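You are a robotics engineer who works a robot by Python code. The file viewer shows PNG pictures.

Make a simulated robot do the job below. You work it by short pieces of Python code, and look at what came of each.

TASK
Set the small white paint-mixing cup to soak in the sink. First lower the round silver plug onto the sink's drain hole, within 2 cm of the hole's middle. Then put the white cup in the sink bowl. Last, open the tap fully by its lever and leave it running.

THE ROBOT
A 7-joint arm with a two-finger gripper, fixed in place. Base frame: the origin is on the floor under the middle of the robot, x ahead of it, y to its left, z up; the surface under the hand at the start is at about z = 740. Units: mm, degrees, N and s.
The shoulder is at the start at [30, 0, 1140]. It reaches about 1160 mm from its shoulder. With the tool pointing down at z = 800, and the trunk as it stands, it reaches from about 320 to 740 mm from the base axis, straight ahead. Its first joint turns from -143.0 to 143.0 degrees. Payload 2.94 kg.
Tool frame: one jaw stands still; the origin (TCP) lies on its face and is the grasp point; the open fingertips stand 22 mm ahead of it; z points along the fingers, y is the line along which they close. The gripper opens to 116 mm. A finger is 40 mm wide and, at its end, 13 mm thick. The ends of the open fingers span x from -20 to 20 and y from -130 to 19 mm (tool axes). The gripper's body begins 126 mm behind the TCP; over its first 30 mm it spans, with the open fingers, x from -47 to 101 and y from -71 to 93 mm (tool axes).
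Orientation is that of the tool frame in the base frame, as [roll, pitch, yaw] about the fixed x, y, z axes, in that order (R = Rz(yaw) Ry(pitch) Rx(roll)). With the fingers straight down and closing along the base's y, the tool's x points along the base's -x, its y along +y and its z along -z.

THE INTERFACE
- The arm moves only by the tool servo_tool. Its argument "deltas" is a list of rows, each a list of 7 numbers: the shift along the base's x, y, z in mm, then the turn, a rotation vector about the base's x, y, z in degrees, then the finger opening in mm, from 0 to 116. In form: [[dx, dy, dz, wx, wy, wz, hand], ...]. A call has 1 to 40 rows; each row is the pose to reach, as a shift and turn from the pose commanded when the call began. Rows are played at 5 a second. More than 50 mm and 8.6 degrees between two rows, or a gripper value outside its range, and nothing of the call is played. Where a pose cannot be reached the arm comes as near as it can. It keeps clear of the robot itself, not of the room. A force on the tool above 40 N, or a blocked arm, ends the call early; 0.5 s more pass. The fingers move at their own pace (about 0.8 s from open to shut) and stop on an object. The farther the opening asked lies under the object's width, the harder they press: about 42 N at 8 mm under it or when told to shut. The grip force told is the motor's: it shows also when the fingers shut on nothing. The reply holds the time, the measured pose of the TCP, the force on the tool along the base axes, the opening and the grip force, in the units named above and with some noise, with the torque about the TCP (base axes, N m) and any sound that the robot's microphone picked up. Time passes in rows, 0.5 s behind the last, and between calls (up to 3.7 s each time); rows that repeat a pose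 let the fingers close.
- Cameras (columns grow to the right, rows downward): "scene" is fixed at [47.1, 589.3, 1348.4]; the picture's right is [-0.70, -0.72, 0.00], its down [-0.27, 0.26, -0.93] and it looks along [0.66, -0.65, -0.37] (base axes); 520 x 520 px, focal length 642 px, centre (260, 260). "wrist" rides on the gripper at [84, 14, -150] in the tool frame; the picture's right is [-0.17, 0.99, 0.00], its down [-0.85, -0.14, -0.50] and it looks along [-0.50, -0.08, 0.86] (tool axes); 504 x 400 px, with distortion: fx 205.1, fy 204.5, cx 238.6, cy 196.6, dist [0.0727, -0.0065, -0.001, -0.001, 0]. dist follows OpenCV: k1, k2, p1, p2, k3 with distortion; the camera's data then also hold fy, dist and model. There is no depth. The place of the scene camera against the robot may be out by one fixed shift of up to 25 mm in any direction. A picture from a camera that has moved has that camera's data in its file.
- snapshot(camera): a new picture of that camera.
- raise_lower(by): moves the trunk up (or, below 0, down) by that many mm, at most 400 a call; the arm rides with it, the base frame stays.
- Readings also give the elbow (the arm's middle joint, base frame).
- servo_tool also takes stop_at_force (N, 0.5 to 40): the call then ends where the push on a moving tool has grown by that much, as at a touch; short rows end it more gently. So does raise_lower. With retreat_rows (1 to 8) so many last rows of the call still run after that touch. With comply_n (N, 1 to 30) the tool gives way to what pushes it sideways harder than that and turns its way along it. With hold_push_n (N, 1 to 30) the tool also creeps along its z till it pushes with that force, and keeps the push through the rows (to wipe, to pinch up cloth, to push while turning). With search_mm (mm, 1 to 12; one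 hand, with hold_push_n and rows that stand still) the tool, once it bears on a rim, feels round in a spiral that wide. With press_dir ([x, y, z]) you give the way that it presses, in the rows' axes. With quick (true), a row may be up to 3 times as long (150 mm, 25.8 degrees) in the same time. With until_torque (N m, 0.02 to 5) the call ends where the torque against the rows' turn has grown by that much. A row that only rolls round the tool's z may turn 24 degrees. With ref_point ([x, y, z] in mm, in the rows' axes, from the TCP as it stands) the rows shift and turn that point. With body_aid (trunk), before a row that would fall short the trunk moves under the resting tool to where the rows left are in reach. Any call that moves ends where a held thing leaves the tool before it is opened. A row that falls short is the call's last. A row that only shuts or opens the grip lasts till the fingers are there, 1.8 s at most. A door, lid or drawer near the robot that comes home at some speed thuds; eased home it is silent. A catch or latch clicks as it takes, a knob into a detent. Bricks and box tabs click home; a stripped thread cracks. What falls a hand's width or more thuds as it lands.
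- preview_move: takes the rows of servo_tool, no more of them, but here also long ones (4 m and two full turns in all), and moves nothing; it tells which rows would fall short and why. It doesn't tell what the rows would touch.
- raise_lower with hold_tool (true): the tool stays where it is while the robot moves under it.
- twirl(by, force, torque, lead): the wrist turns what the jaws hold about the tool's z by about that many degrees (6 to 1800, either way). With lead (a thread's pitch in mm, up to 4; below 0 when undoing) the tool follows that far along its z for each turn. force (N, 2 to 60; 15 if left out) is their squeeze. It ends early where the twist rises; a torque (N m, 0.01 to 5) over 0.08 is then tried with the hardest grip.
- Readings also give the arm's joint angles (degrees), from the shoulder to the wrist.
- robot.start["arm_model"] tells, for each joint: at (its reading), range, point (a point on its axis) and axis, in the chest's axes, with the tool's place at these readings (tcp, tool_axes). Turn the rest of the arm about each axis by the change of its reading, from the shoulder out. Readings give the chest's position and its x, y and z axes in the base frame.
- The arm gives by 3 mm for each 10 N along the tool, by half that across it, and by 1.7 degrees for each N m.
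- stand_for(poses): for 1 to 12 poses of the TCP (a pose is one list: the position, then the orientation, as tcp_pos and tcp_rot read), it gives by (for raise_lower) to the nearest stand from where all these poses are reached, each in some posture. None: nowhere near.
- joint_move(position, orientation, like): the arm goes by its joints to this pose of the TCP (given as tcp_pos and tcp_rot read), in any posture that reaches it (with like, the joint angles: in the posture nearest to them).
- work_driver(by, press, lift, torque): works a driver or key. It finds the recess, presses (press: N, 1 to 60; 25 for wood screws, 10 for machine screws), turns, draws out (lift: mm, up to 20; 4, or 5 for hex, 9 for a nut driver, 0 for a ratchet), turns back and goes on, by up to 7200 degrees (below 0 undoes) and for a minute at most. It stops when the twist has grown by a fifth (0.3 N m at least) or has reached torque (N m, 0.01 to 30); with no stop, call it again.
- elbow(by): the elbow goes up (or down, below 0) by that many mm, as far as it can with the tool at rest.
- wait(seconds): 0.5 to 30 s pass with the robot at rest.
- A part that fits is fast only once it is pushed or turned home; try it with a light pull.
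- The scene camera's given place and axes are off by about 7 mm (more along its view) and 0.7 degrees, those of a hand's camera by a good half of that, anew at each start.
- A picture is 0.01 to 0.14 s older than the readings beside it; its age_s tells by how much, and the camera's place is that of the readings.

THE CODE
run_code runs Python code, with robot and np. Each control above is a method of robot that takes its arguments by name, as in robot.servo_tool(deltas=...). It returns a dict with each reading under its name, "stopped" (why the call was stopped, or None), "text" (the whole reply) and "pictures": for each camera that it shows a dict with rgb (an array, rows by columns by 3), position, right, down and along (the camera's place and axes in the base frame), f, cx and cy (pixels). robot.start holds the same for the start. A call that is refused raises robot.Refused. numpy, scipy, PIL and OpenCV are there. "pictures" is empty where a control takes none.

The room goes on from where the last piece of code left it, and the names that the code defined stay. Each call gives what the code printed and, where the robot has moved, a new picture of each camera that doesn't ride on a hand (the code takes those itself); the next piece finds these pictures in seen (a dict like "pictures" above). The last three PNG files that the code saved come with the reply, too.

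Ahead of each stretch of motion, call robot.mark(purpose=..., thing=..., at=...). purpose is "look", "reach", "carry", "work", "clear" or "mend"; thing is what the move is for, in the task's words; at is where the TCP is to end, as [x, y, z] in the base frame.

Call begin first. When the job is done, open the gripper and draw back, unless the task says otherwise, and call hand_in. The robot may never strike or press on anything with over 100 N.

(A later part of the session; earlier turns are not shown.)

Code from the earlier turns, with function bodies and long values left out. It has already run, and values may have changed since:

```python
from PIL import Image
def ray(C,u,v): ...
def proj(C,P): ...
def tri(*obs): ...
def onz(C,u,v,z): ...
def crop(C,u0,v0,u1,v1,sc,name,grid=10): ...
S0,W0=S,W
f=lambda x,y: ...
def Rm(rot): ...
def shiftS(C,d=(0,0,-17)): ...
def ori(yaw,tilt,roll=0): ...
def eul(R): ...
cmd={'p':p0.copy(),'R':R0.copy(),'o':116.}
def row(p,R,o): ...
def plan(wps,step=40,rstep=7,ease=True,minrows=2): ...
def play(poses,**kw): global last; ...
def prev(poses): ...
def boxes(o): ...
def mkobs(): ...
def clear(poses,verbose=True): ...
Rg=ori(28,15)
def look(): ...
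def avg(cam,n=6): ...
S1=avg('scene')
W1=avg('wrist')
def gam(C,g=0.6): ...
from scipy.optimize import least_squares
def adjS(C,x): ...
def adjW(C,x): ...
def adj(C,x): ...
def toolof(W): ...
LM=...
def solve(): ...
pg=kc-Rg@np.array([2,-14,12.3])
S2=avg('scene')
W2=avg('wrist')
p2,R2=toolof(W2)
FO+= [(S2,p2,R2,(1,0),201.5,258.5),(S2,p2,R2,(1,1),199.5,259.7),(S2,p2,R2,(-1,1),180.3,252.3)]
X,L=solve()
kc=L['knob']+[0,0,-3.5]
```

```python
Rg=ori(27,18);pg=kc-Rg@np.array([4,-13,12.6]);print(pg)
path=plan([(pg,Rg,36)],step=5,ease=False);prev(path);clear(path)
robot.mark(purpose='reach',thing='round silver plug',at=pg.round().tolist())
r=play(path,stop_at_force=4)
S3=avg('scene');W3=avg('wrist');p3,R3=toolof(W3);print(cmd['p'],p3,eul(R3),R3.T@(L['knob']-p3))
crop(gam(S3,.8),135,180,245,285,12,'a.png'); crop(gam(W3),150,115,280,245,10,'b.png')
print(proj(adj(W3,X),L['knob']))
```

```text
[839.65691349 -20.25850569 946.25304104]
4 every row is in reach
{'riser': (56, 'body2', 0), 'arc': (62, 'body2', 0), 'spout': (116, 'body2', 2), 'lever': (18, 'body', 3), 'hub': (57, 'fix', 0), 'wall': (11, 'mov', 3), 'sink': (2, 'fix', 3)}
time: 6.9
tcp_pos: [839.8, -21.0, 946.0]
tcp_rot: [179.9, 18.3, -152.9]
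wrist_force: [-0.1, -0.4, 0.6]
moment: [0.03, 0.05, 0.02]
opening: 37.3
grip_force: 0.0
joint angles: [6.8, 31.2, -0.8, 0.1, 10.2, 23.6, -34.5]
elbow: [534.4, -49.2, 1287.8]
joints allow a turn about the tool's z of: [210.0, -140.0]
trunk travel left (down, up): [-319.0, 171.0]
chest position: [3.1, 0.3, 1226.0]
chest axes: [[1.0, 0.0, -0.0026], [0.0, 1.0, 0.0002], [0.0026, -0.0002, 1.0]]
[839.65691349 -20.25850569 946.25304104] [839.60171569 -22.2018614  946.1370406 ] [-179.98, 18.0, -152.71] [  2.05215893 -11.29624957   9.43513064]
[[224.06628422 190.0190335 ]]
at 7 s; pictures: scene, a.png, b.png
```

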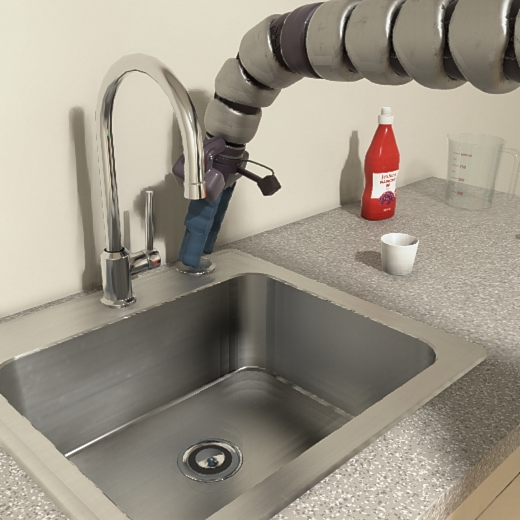

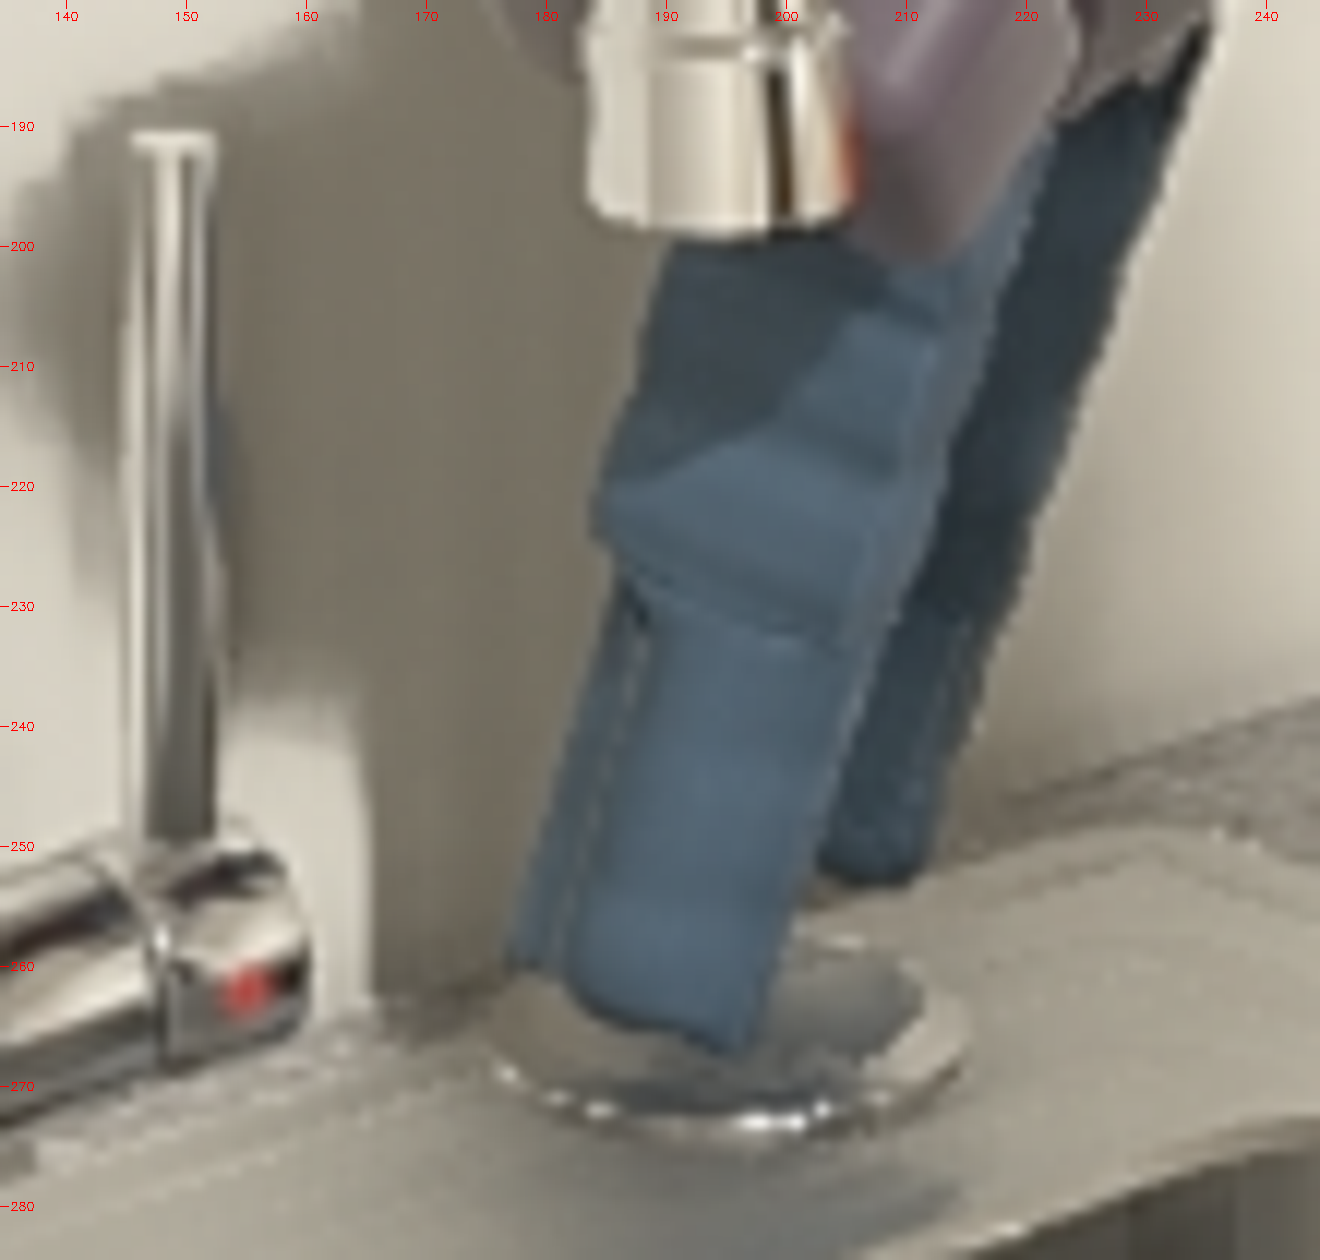

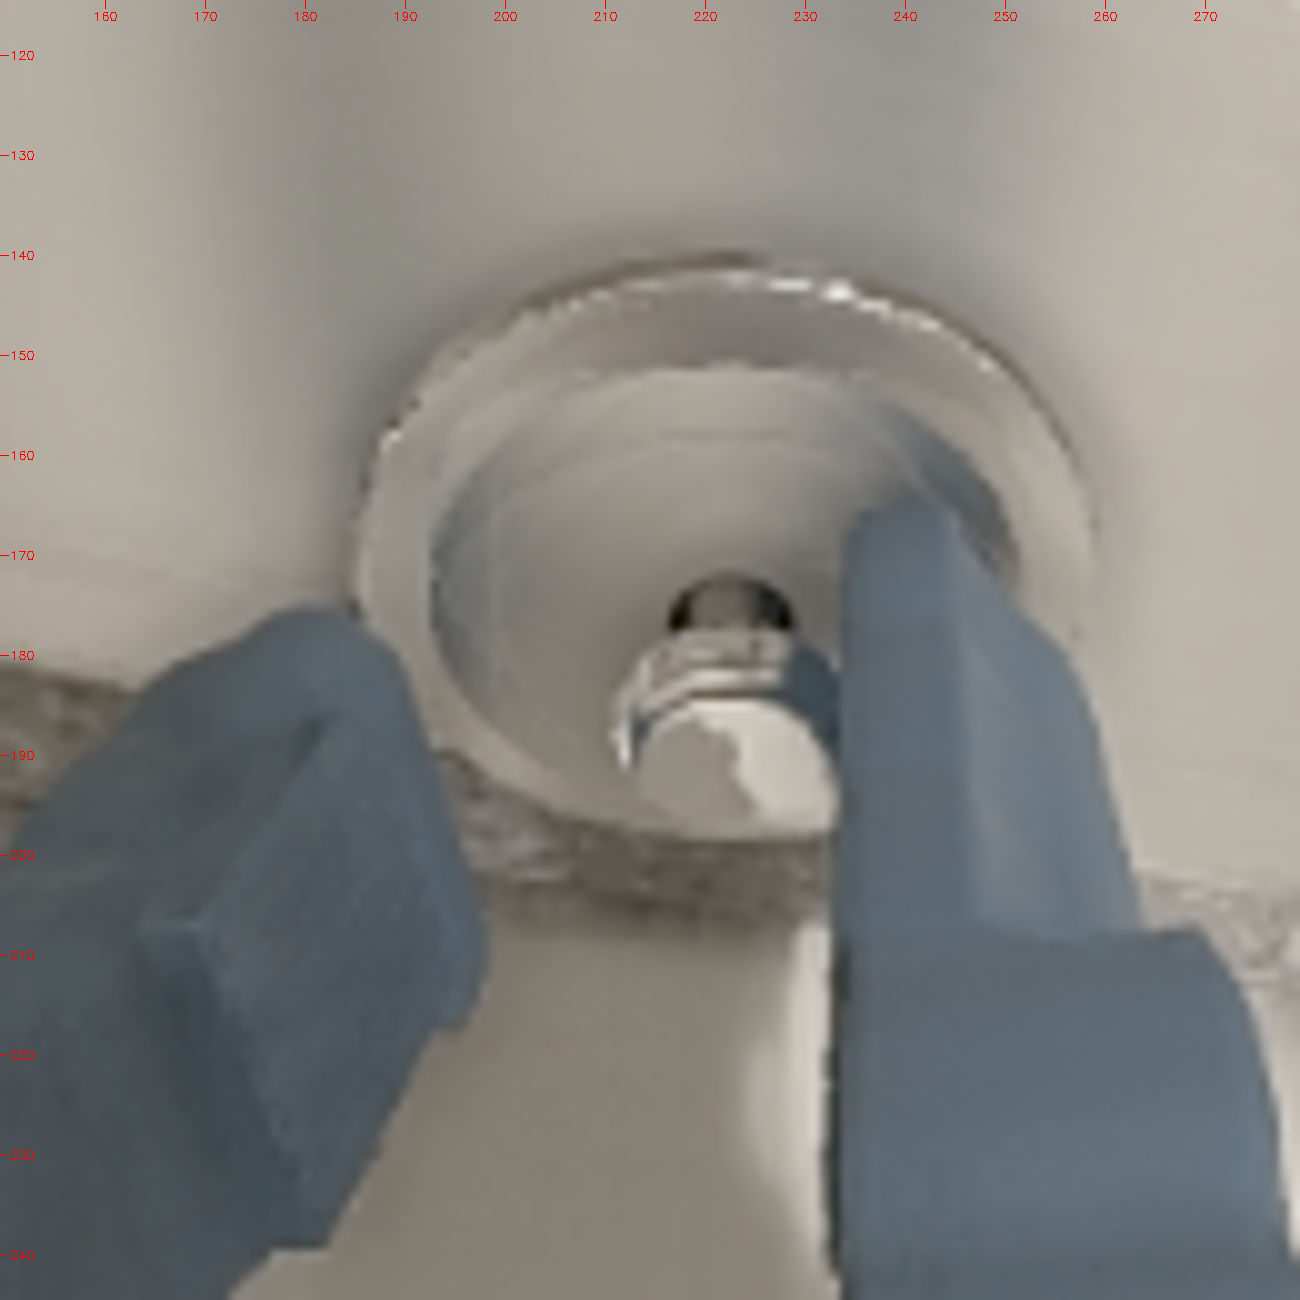

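```python
r=play([(cmd['p'],cmd['R'],12)])
S4=avg('scene');W4=avg('wrist');p4,R4=toolof(W4);print(p4,eul(R4))
crop(gam(S4,.8),135,180,245,285,12,'a.png'); crop(gam(W4),150,115,280,245,10,'b.png')
```

```text
time: 7.6
tcp_pos: [840.0, -21.0, 945.8]
tcp_rot: [179.7, 18.0, -152.7]
wrist_force: [1.4, -0.3, 2.5]
mean force: [0.13, -0.15, 1.36]
moment: [0.06, 0.05, -0.03]
opening: 19.0
grip_force: 37.2
joint angles: [6.7, 31.5, -0.7, -0.6, 10.2, 24.2, -34.3]
elbow: [534.5, -50.2, 1288.2]
joints allow a turn about the tool's z of: [210.0, -140.0]
trunk travel left (down, up): [-319.0, 171.0]
chest position: [3.1, 0.3, 1226.0]
chest axes: [[1.0, 0.0, -0.0026], [0.0, 1.0, 0.0003], [0.0026, -0.0003, 1.0]]
[839.48131056 -21.94456963 945.4130778 ] [179.64, 17.8, -152.83]
at 8 s; pictures: scene, a.png, b.png
```

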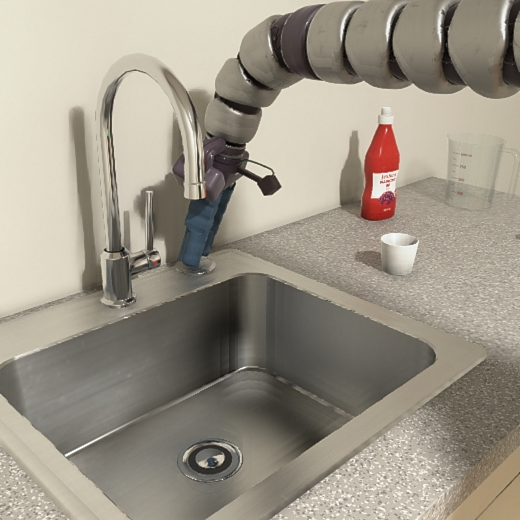

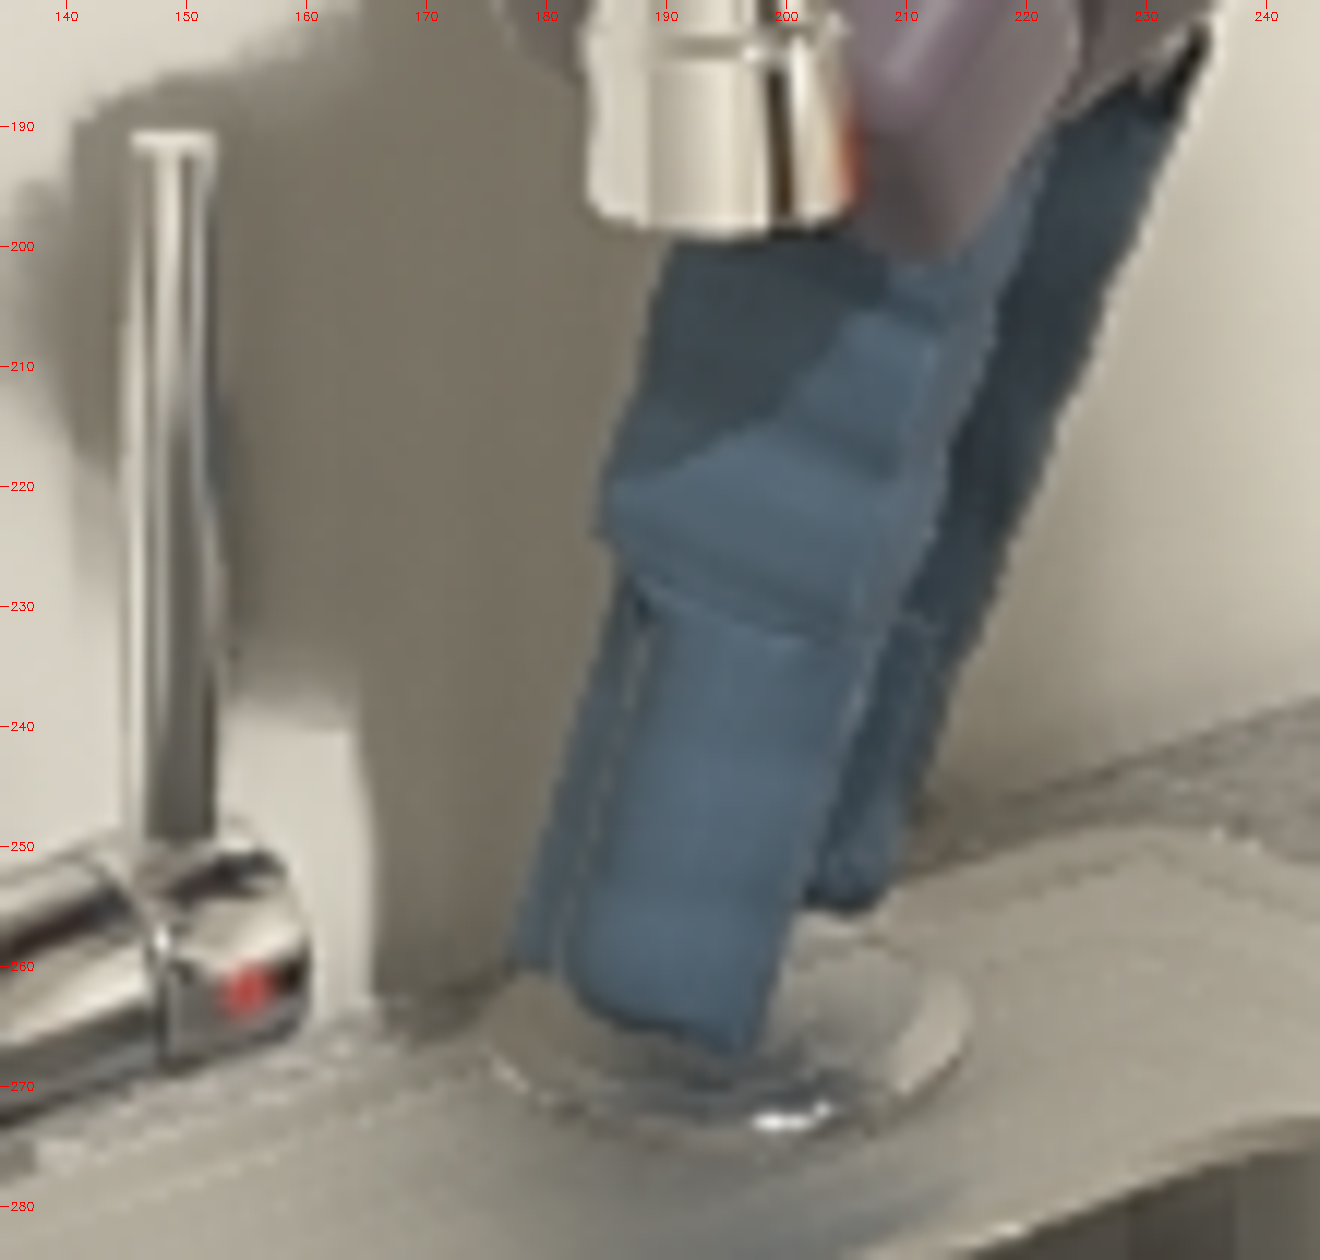

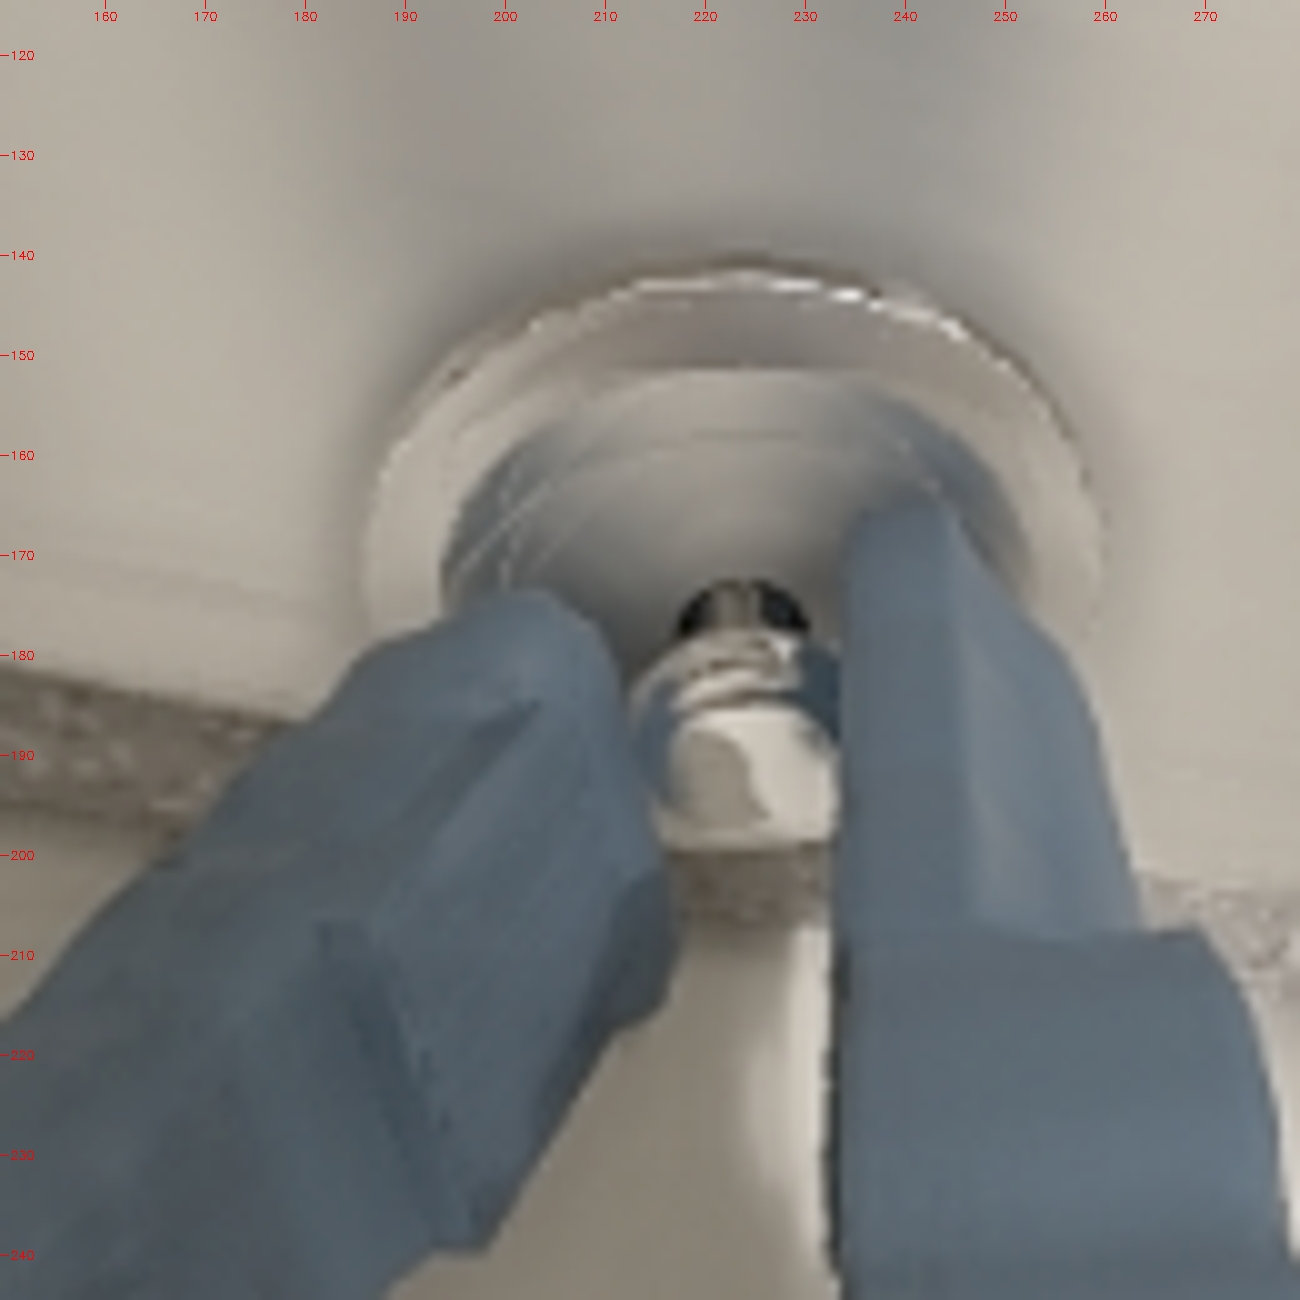

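```python
off=np.array([5.8,-9.0,-34.5])
drain=np.array([621,130,740.])
pd=drain-off;print(pd)
path=plan([([828,-22,972],Rg,12),([735,-15,975],Rg,12),([630,50,905],Rg,12),(pd+[-4,-4,55],Rg,12)],step=36)
clear(path);prev(path+[(pd,Rg,12)]);clear([(pd,Rg,40)])
for q in path: print(q[0].round())
```

```text
[615.2 139.  774.5]
{'riser': (60, 'body2', 0), 'arc': (30, 'body2', 6), 'spout': (21, 'body2', 6), 'lever': (31, 'body', 0), 'hub': (54, 'fix', 1), 'wall': (24, 'body2', 0), 'sink': (18, 'fix', 0)}
15 every row is in reach
{'riser': (159, 'body', 0), 'arc': (77, 'wrist', 0), 'spout': (53, 'wrist', 0), 'lever': (172, 'body2', 0), 'hub': (161, 'body2', 0), 'wall': (233, 'mov', 0), 'sink': (5, 'fix', 0)}
[835. -21. 962.]
[820. -22. 973.]
[791. -20. 974.]
[756. -17. 975.]
[727. -13. 974.]
[699.  -4. 966.]
[672.   9. 950.]
[649.  26. 931.]
[633.  44. 911.]
[625.  62. 893.]
[618.  83. 874.]
[613. 107. 853.]
[611. 126. 837.]
[611. 135. 830.]
at 8 s; pictures: scene
```

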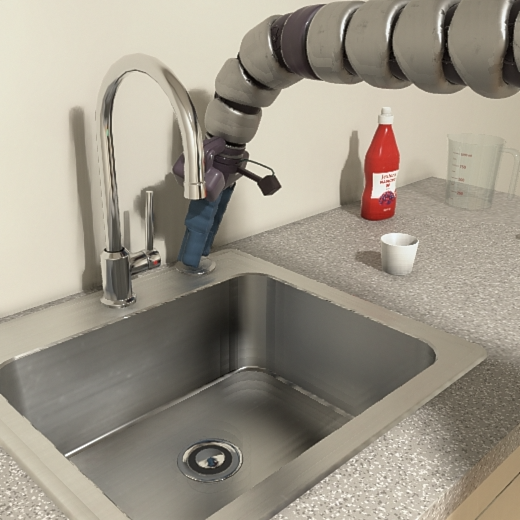

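```python
path=plan([([830,-23,970],Rg,12),([735,-32,970],Rg,12),([625,35,892],Rg,12),(pd+[-4,-4,50],Rg,12)],step=34)
clear(path);prev(path)
robot.mark(purpose='carry',thing='round silver plug',at=pd.round().tolist())
r=play(path)
S5=avg('scene');W5=avg('wrist');p5,R5=toolof(W5);print(p5,eul(R5))
crop(gam(S5,.8),150,380,280,500,10,'a.png'); crop(gam(W5),150,90,290,230,9,'b.png')
Image.fromarray(W5['rgb']).resize((1512,1200),Image.LANCZOS).save('w.png')
```

```text
{'riser': (60, 'body2', 0), 'arc': (53, 'body2', 7), 'spout': (40, 'body2', 7), 'lever': (31, 'body', 0), 'hub': (57, 'fix', 1), 'wall': (24, 'body2', 0), 'sink': (18, 'mov', 0)}
15 every row is in reach
time: 11.6
tcp_pos: [609.6, 136.0, 825.7]
tcp_rot: [179.9, 18.1, -152.7]
wrist_force: [0.8, -0.2, -0.8]
moment: [0.0, 0.0, 0.02]
opening: 19.0
grip_force: 35.8
joint angles: [-20.4, 22.5, 11.7, 23.5, 14.6, 0.3, -44.3]
elbow: [460.4, 58.7, 1329.3]
joints allow a turn about the tool's z of: [290.0, -180.0]
trunk travel left (down, up): [-319.0, 171.0]
chest position: [2.3, 0.1, 1224.1]
chest axes: [[1.0, 0.0001, -0.0021], [-0.0001, 1.0, -0.0004], [0.0021, 0.0004, 1.0]]
[610.16908402 135.09244152 825.32043956] [179.9, 18.06, -152.82]
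at 12 s; pictures: scene, a.png, b.png, w.png
```

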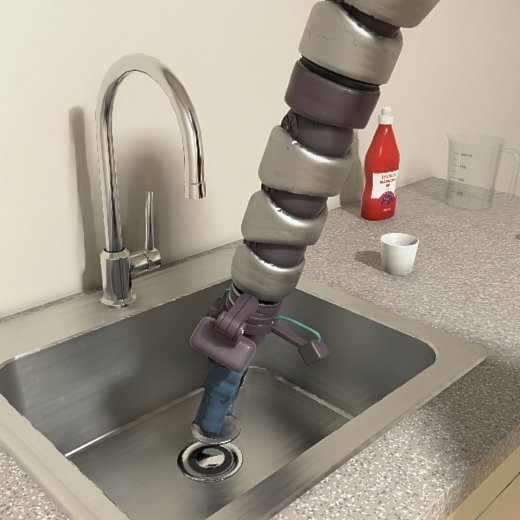

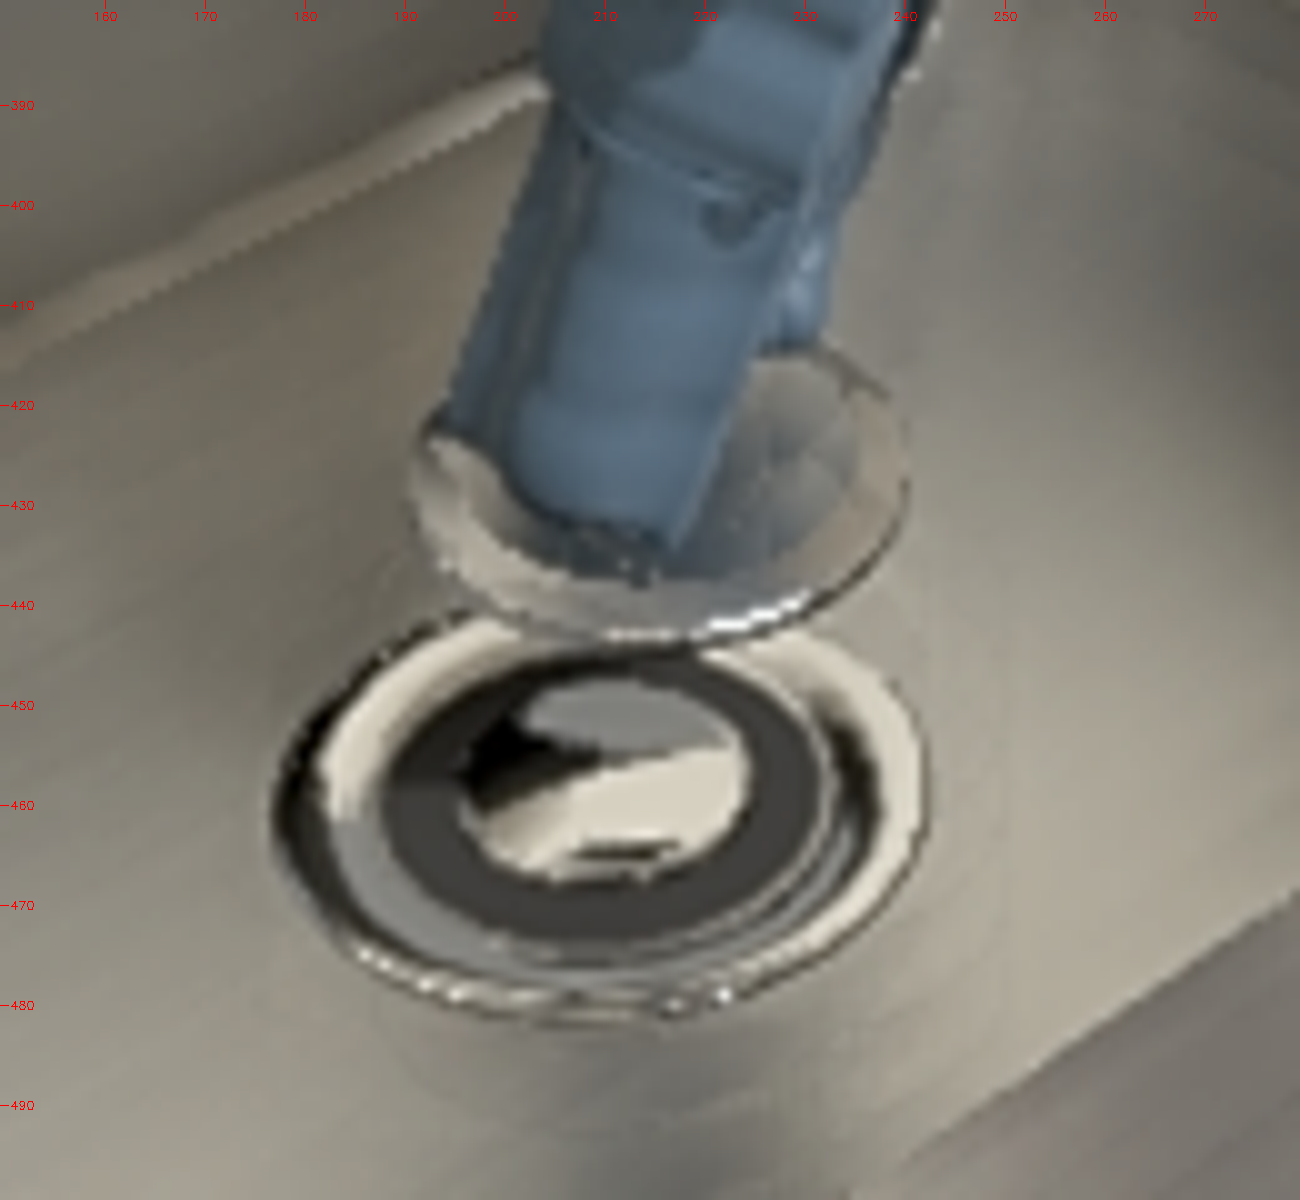

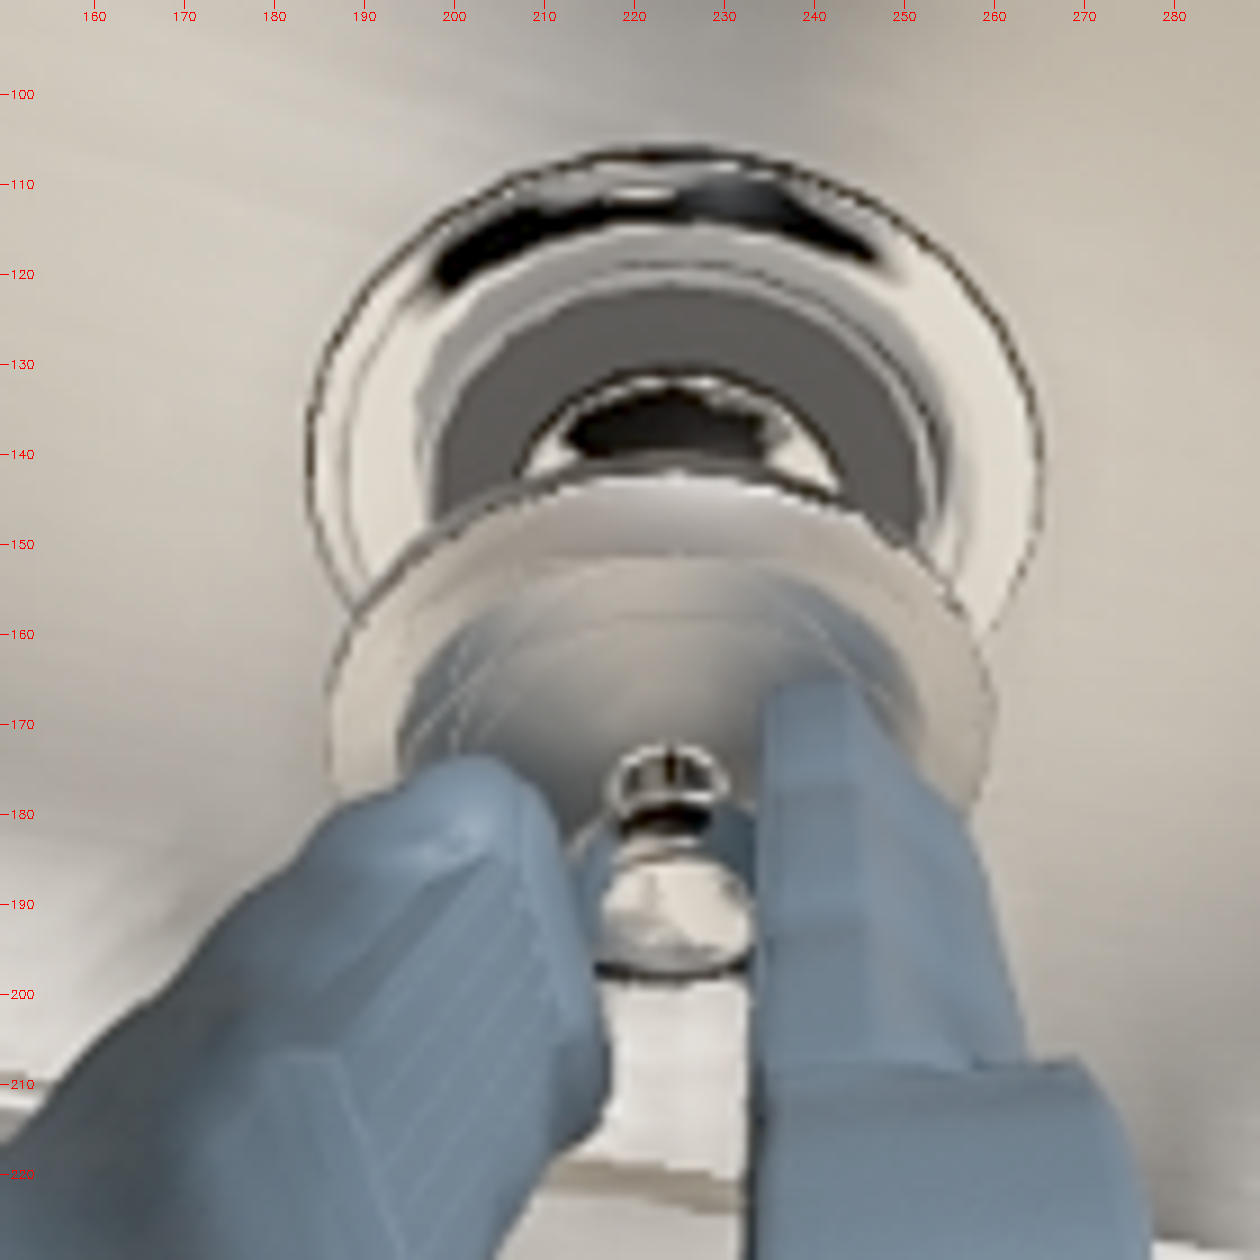

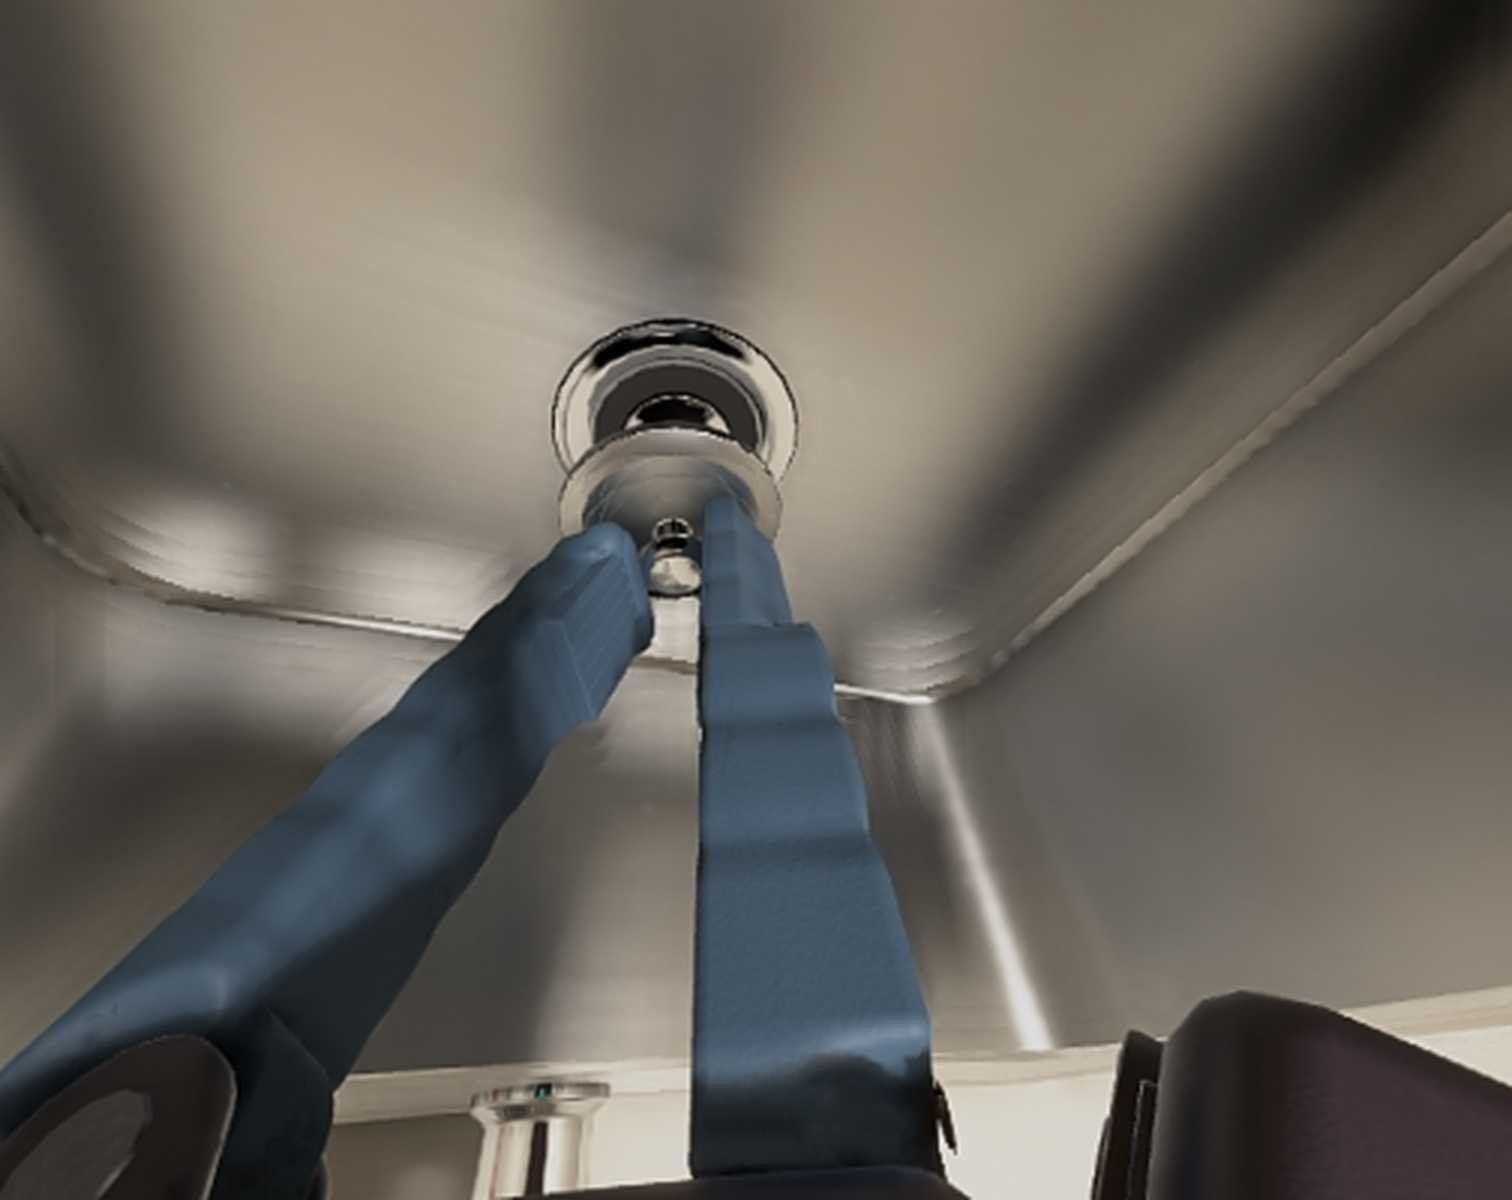

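```python
def fitcircle(obsl,x0):
    def res(x):
        return [np.linalg.norm(onzf(adj(C,X),u,v,x[2])[:2]-x[:2])-x[3] for C,pts in obsl for u,v in pts]
    s=least_squares(res,x0);print(s.x.round(1),'rms',np.sqrt(np.mean(s.fun**2)).round(2));return s.x
def onzf(C,u,v,z):
    o,d=ray(C,u,v);return o+d*(z-o[2])/d[2]
dS=[(176.8,461),(242.2,459),(208,481.8),(185,475.5),(232,475.5),(188,444.5),(196,440.7)]
dW=[(183.8,140),(265.3,141),(224,106.3),(200,112.5),(250,114.7),(188.5,157),(260,158),(190,122),(260,125)]
dc=fitcircle([(S5,dS),(W5,dW)],[621,130,738,45])
print('pred finger',proj(adj(S5,X),np.array([[17.7,8.8,21.4],[-17.7,8.8,21.4]])@R5.T+p5))
pS=[(190.3,429),(240.3,427),(214,443.6),(230,440),(200,441),(236,417.5)]
pW=[(185.8,170),(260.2,170),(224,141.5),(200,148.5),(248,148.5),(190,158),(257,160)]
pc=fitcircle([(S5,pS),(W5,pW)],[615,126,795,34]);print(pc[:3]-p5)
```

```text
[623.2 129.6 737.5  45.4] rms 0.71
pred finger [[215.76927116 433.70547292]
 [192.18196542 421.72952395]]
[614.8 125.1 793.8  33.9] rms 1.06
[  4.6391406  -10.00387346 -31.48192888]
at 12 s; pictures: none, as the robot has not moved
```

```python
pd=np.array([618.3,139.1,772.])
robot.mark(purpose='carry',thing='round silver plug',at=pd.round().tolist())
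path=[([615.5,137.5,808],Rg,12),([618,139,793],Rg,12),([618.3,139.1,783],Rg,12)]+[([618.3,139.1,z],Rg,12) for z in np.arange(780.5,764,-2.5)]
prev(path)
r=play(path,stop_at_force=3)
S6=avg('scene');W6=avg('wrist');p6,R6=toolof(W6);print(p6,eul(R6))
crop(gam(S6,.8),150,380,280,500,10,'a.png'); crop(gam(W6),150,90,290,230,9,'b.png')
```

```text
10 every row is in reach
time: 15.0
tcp_pos: [615.8, 139.5, 775.0]
tcp_rot: [179.9, 18.1, -152.7]
wrist_force: [0.2, -0.6, -0.2]
moment: [-0.05, -0.02, -0.02]
opening: 19.0
grip_force: 36.2
joint angles: [-36.8, 25.5, 24.4, 19.7, 13.4, 2.1, -52.8]
elbow: [449.2, 74.0, 1274.4]
joints allow a turn about the tool's z of: [300.0, -120.0]
trunk travel left (down, up): [-319.0, 171.0]
chest position: [2.3, 0.3, 1224.1]
chest axes: [[1.0, 0.0, -0.002], [0.0, 1.0, -0.0006], [0.002, 0.0006, 1.0]]
stopped in row 9: the force on the tool changed by as much as was asked; the commanded pose now lies on the row's line, as far along as the tool got
[614.83482715 138.59555503 773.61604414] [179.91, 17.87, -152.98]
at 15 s; pictures: scene, a.png, b.png
```

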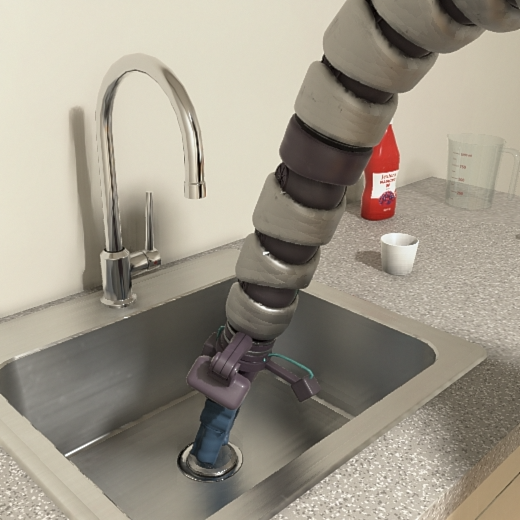

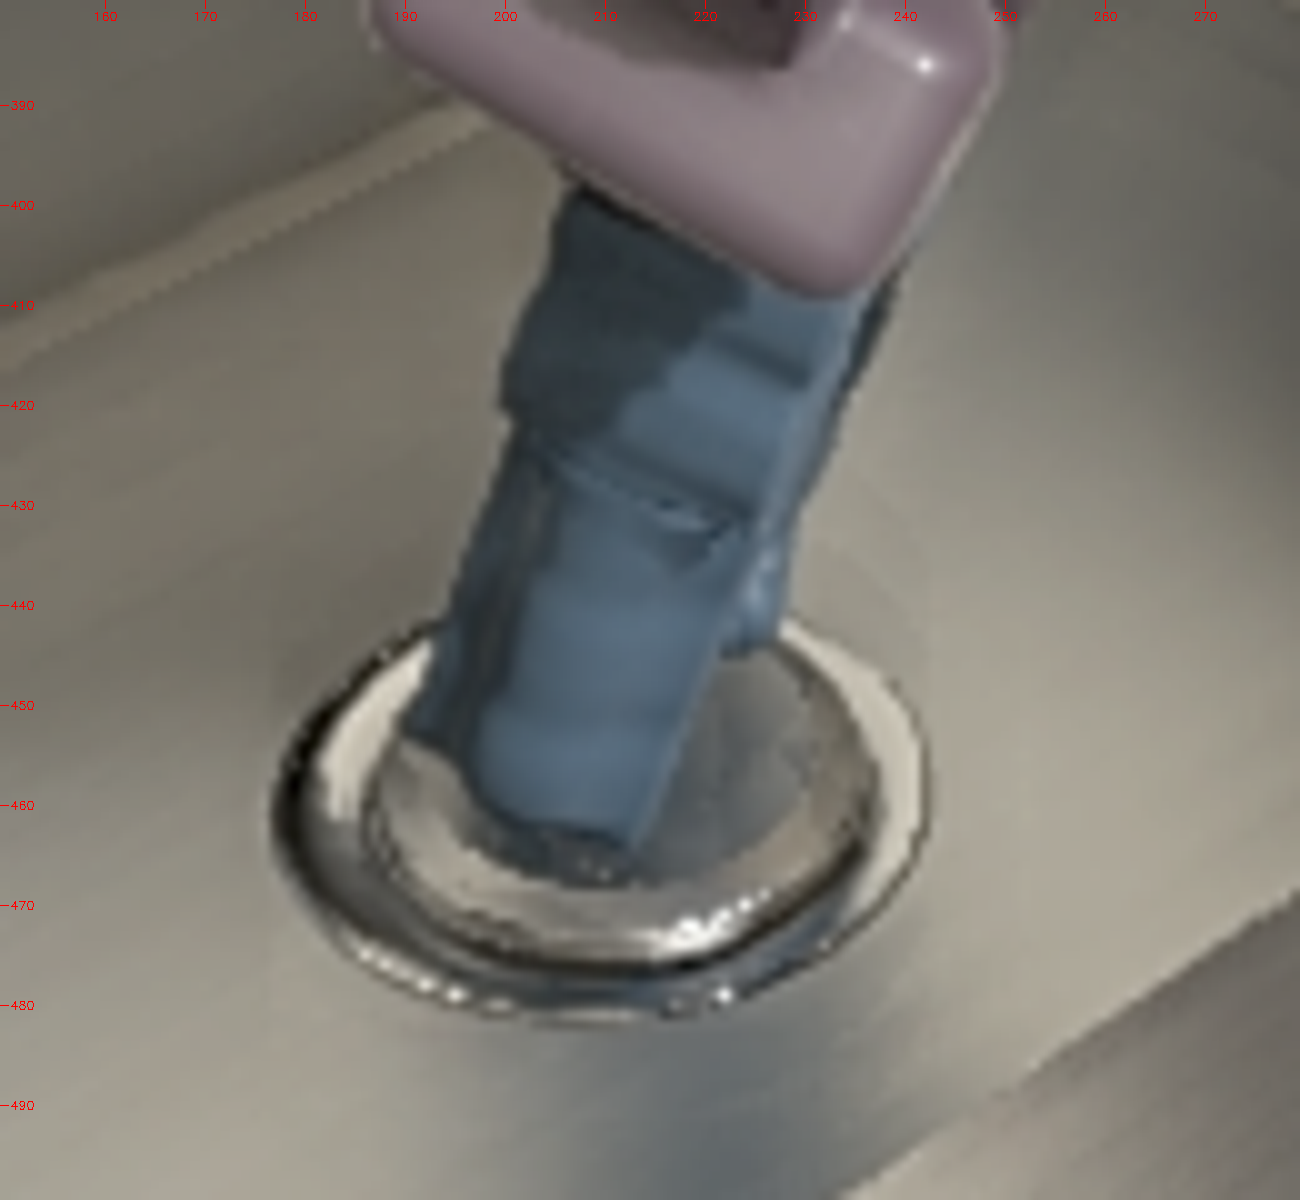

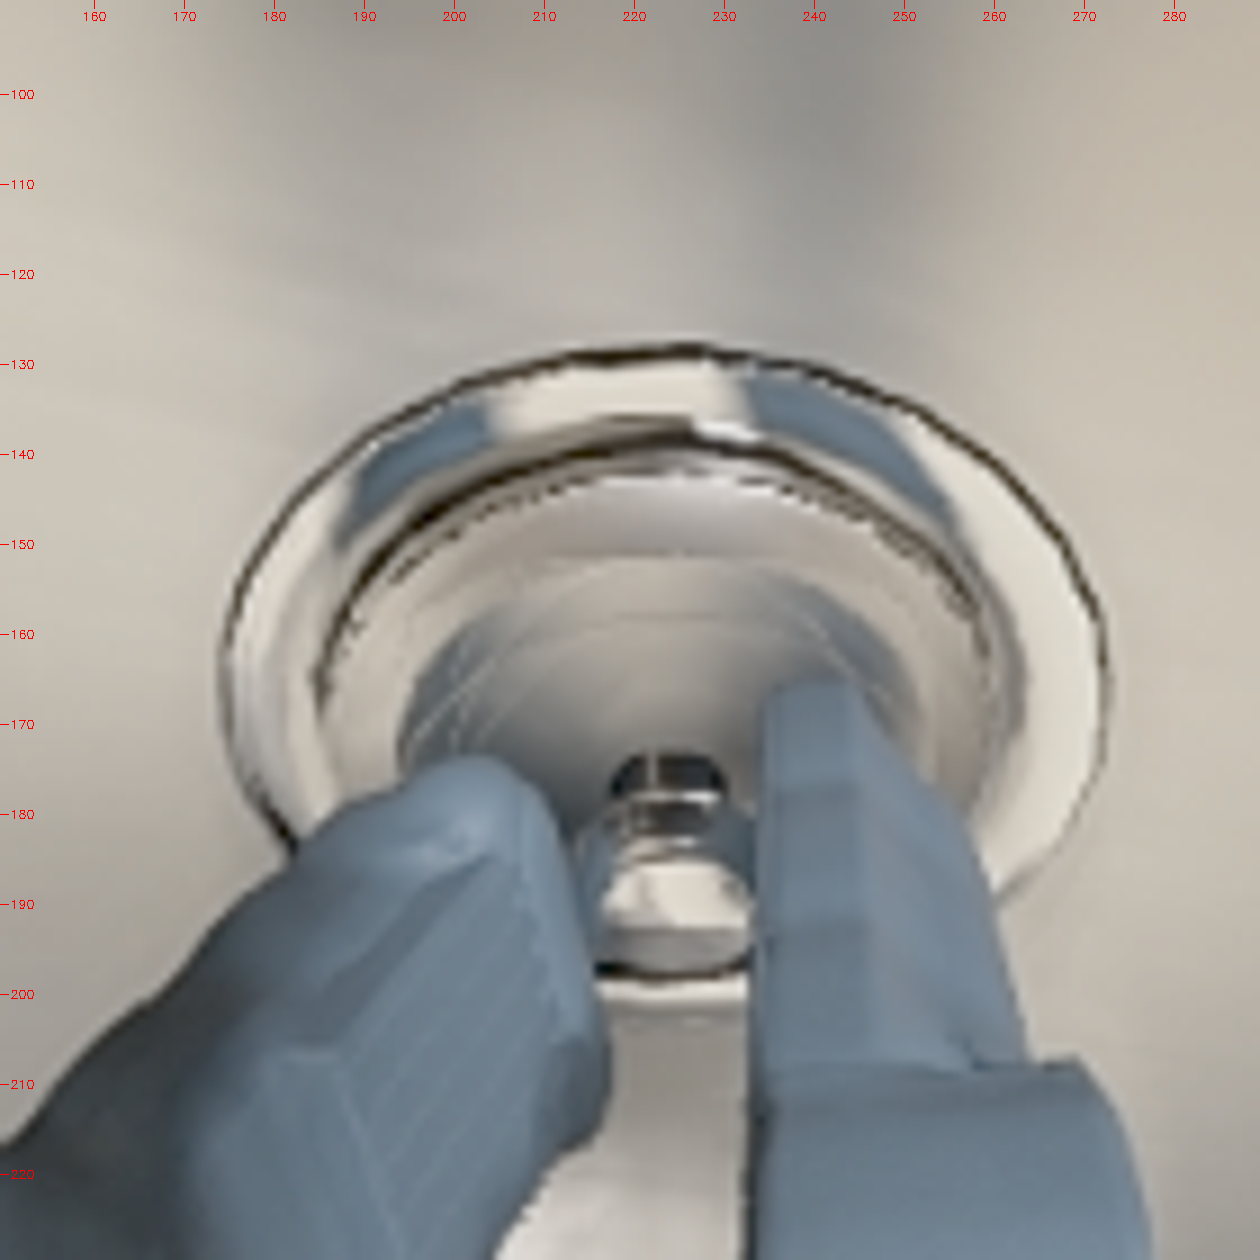

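```python
cmd.update(p=np.array([618.3,139.1,774.]),R=Rg,o=12)
crop(S1,365,220,435,290,16,'a.png'); crop(W0,0,150,60,215,16,'b.png')
Sa=adj(S1,X)
for z in (905,910,915): print(z,onz(Sa,*f(690,725),z),onz(Sa,*f(1295,531),z),onz(Sa,*f(0,955),z),onz(adj(W2,X),*f(100,497),z),onz(adj(W1,X),*f(200,425),z))
```

```text
905 [ 911.8 -169.2  905. ] [ 906.5 -864.6  905. ] [906.3 278.8 905. ] [ 902.9 -202.8  905. ] [ 904.8 -227.2  905. ]
910 [ 901.9 -160.4  910. ] [ 896.7 -847.8  910. ] [896.5 282.3 910. ] [ 897.7 -199.   910. ] [ 900.8 -224.3  910. ]
915 [ 892.  -151.7  915. ] [ 886.9 -831.   915. ] [886.7 285.9 915. ] [ 892.6 -195.1  915. ] [ 896.8 -221.4  915. ]
at 15 s; pictures: a.png, b.png
```

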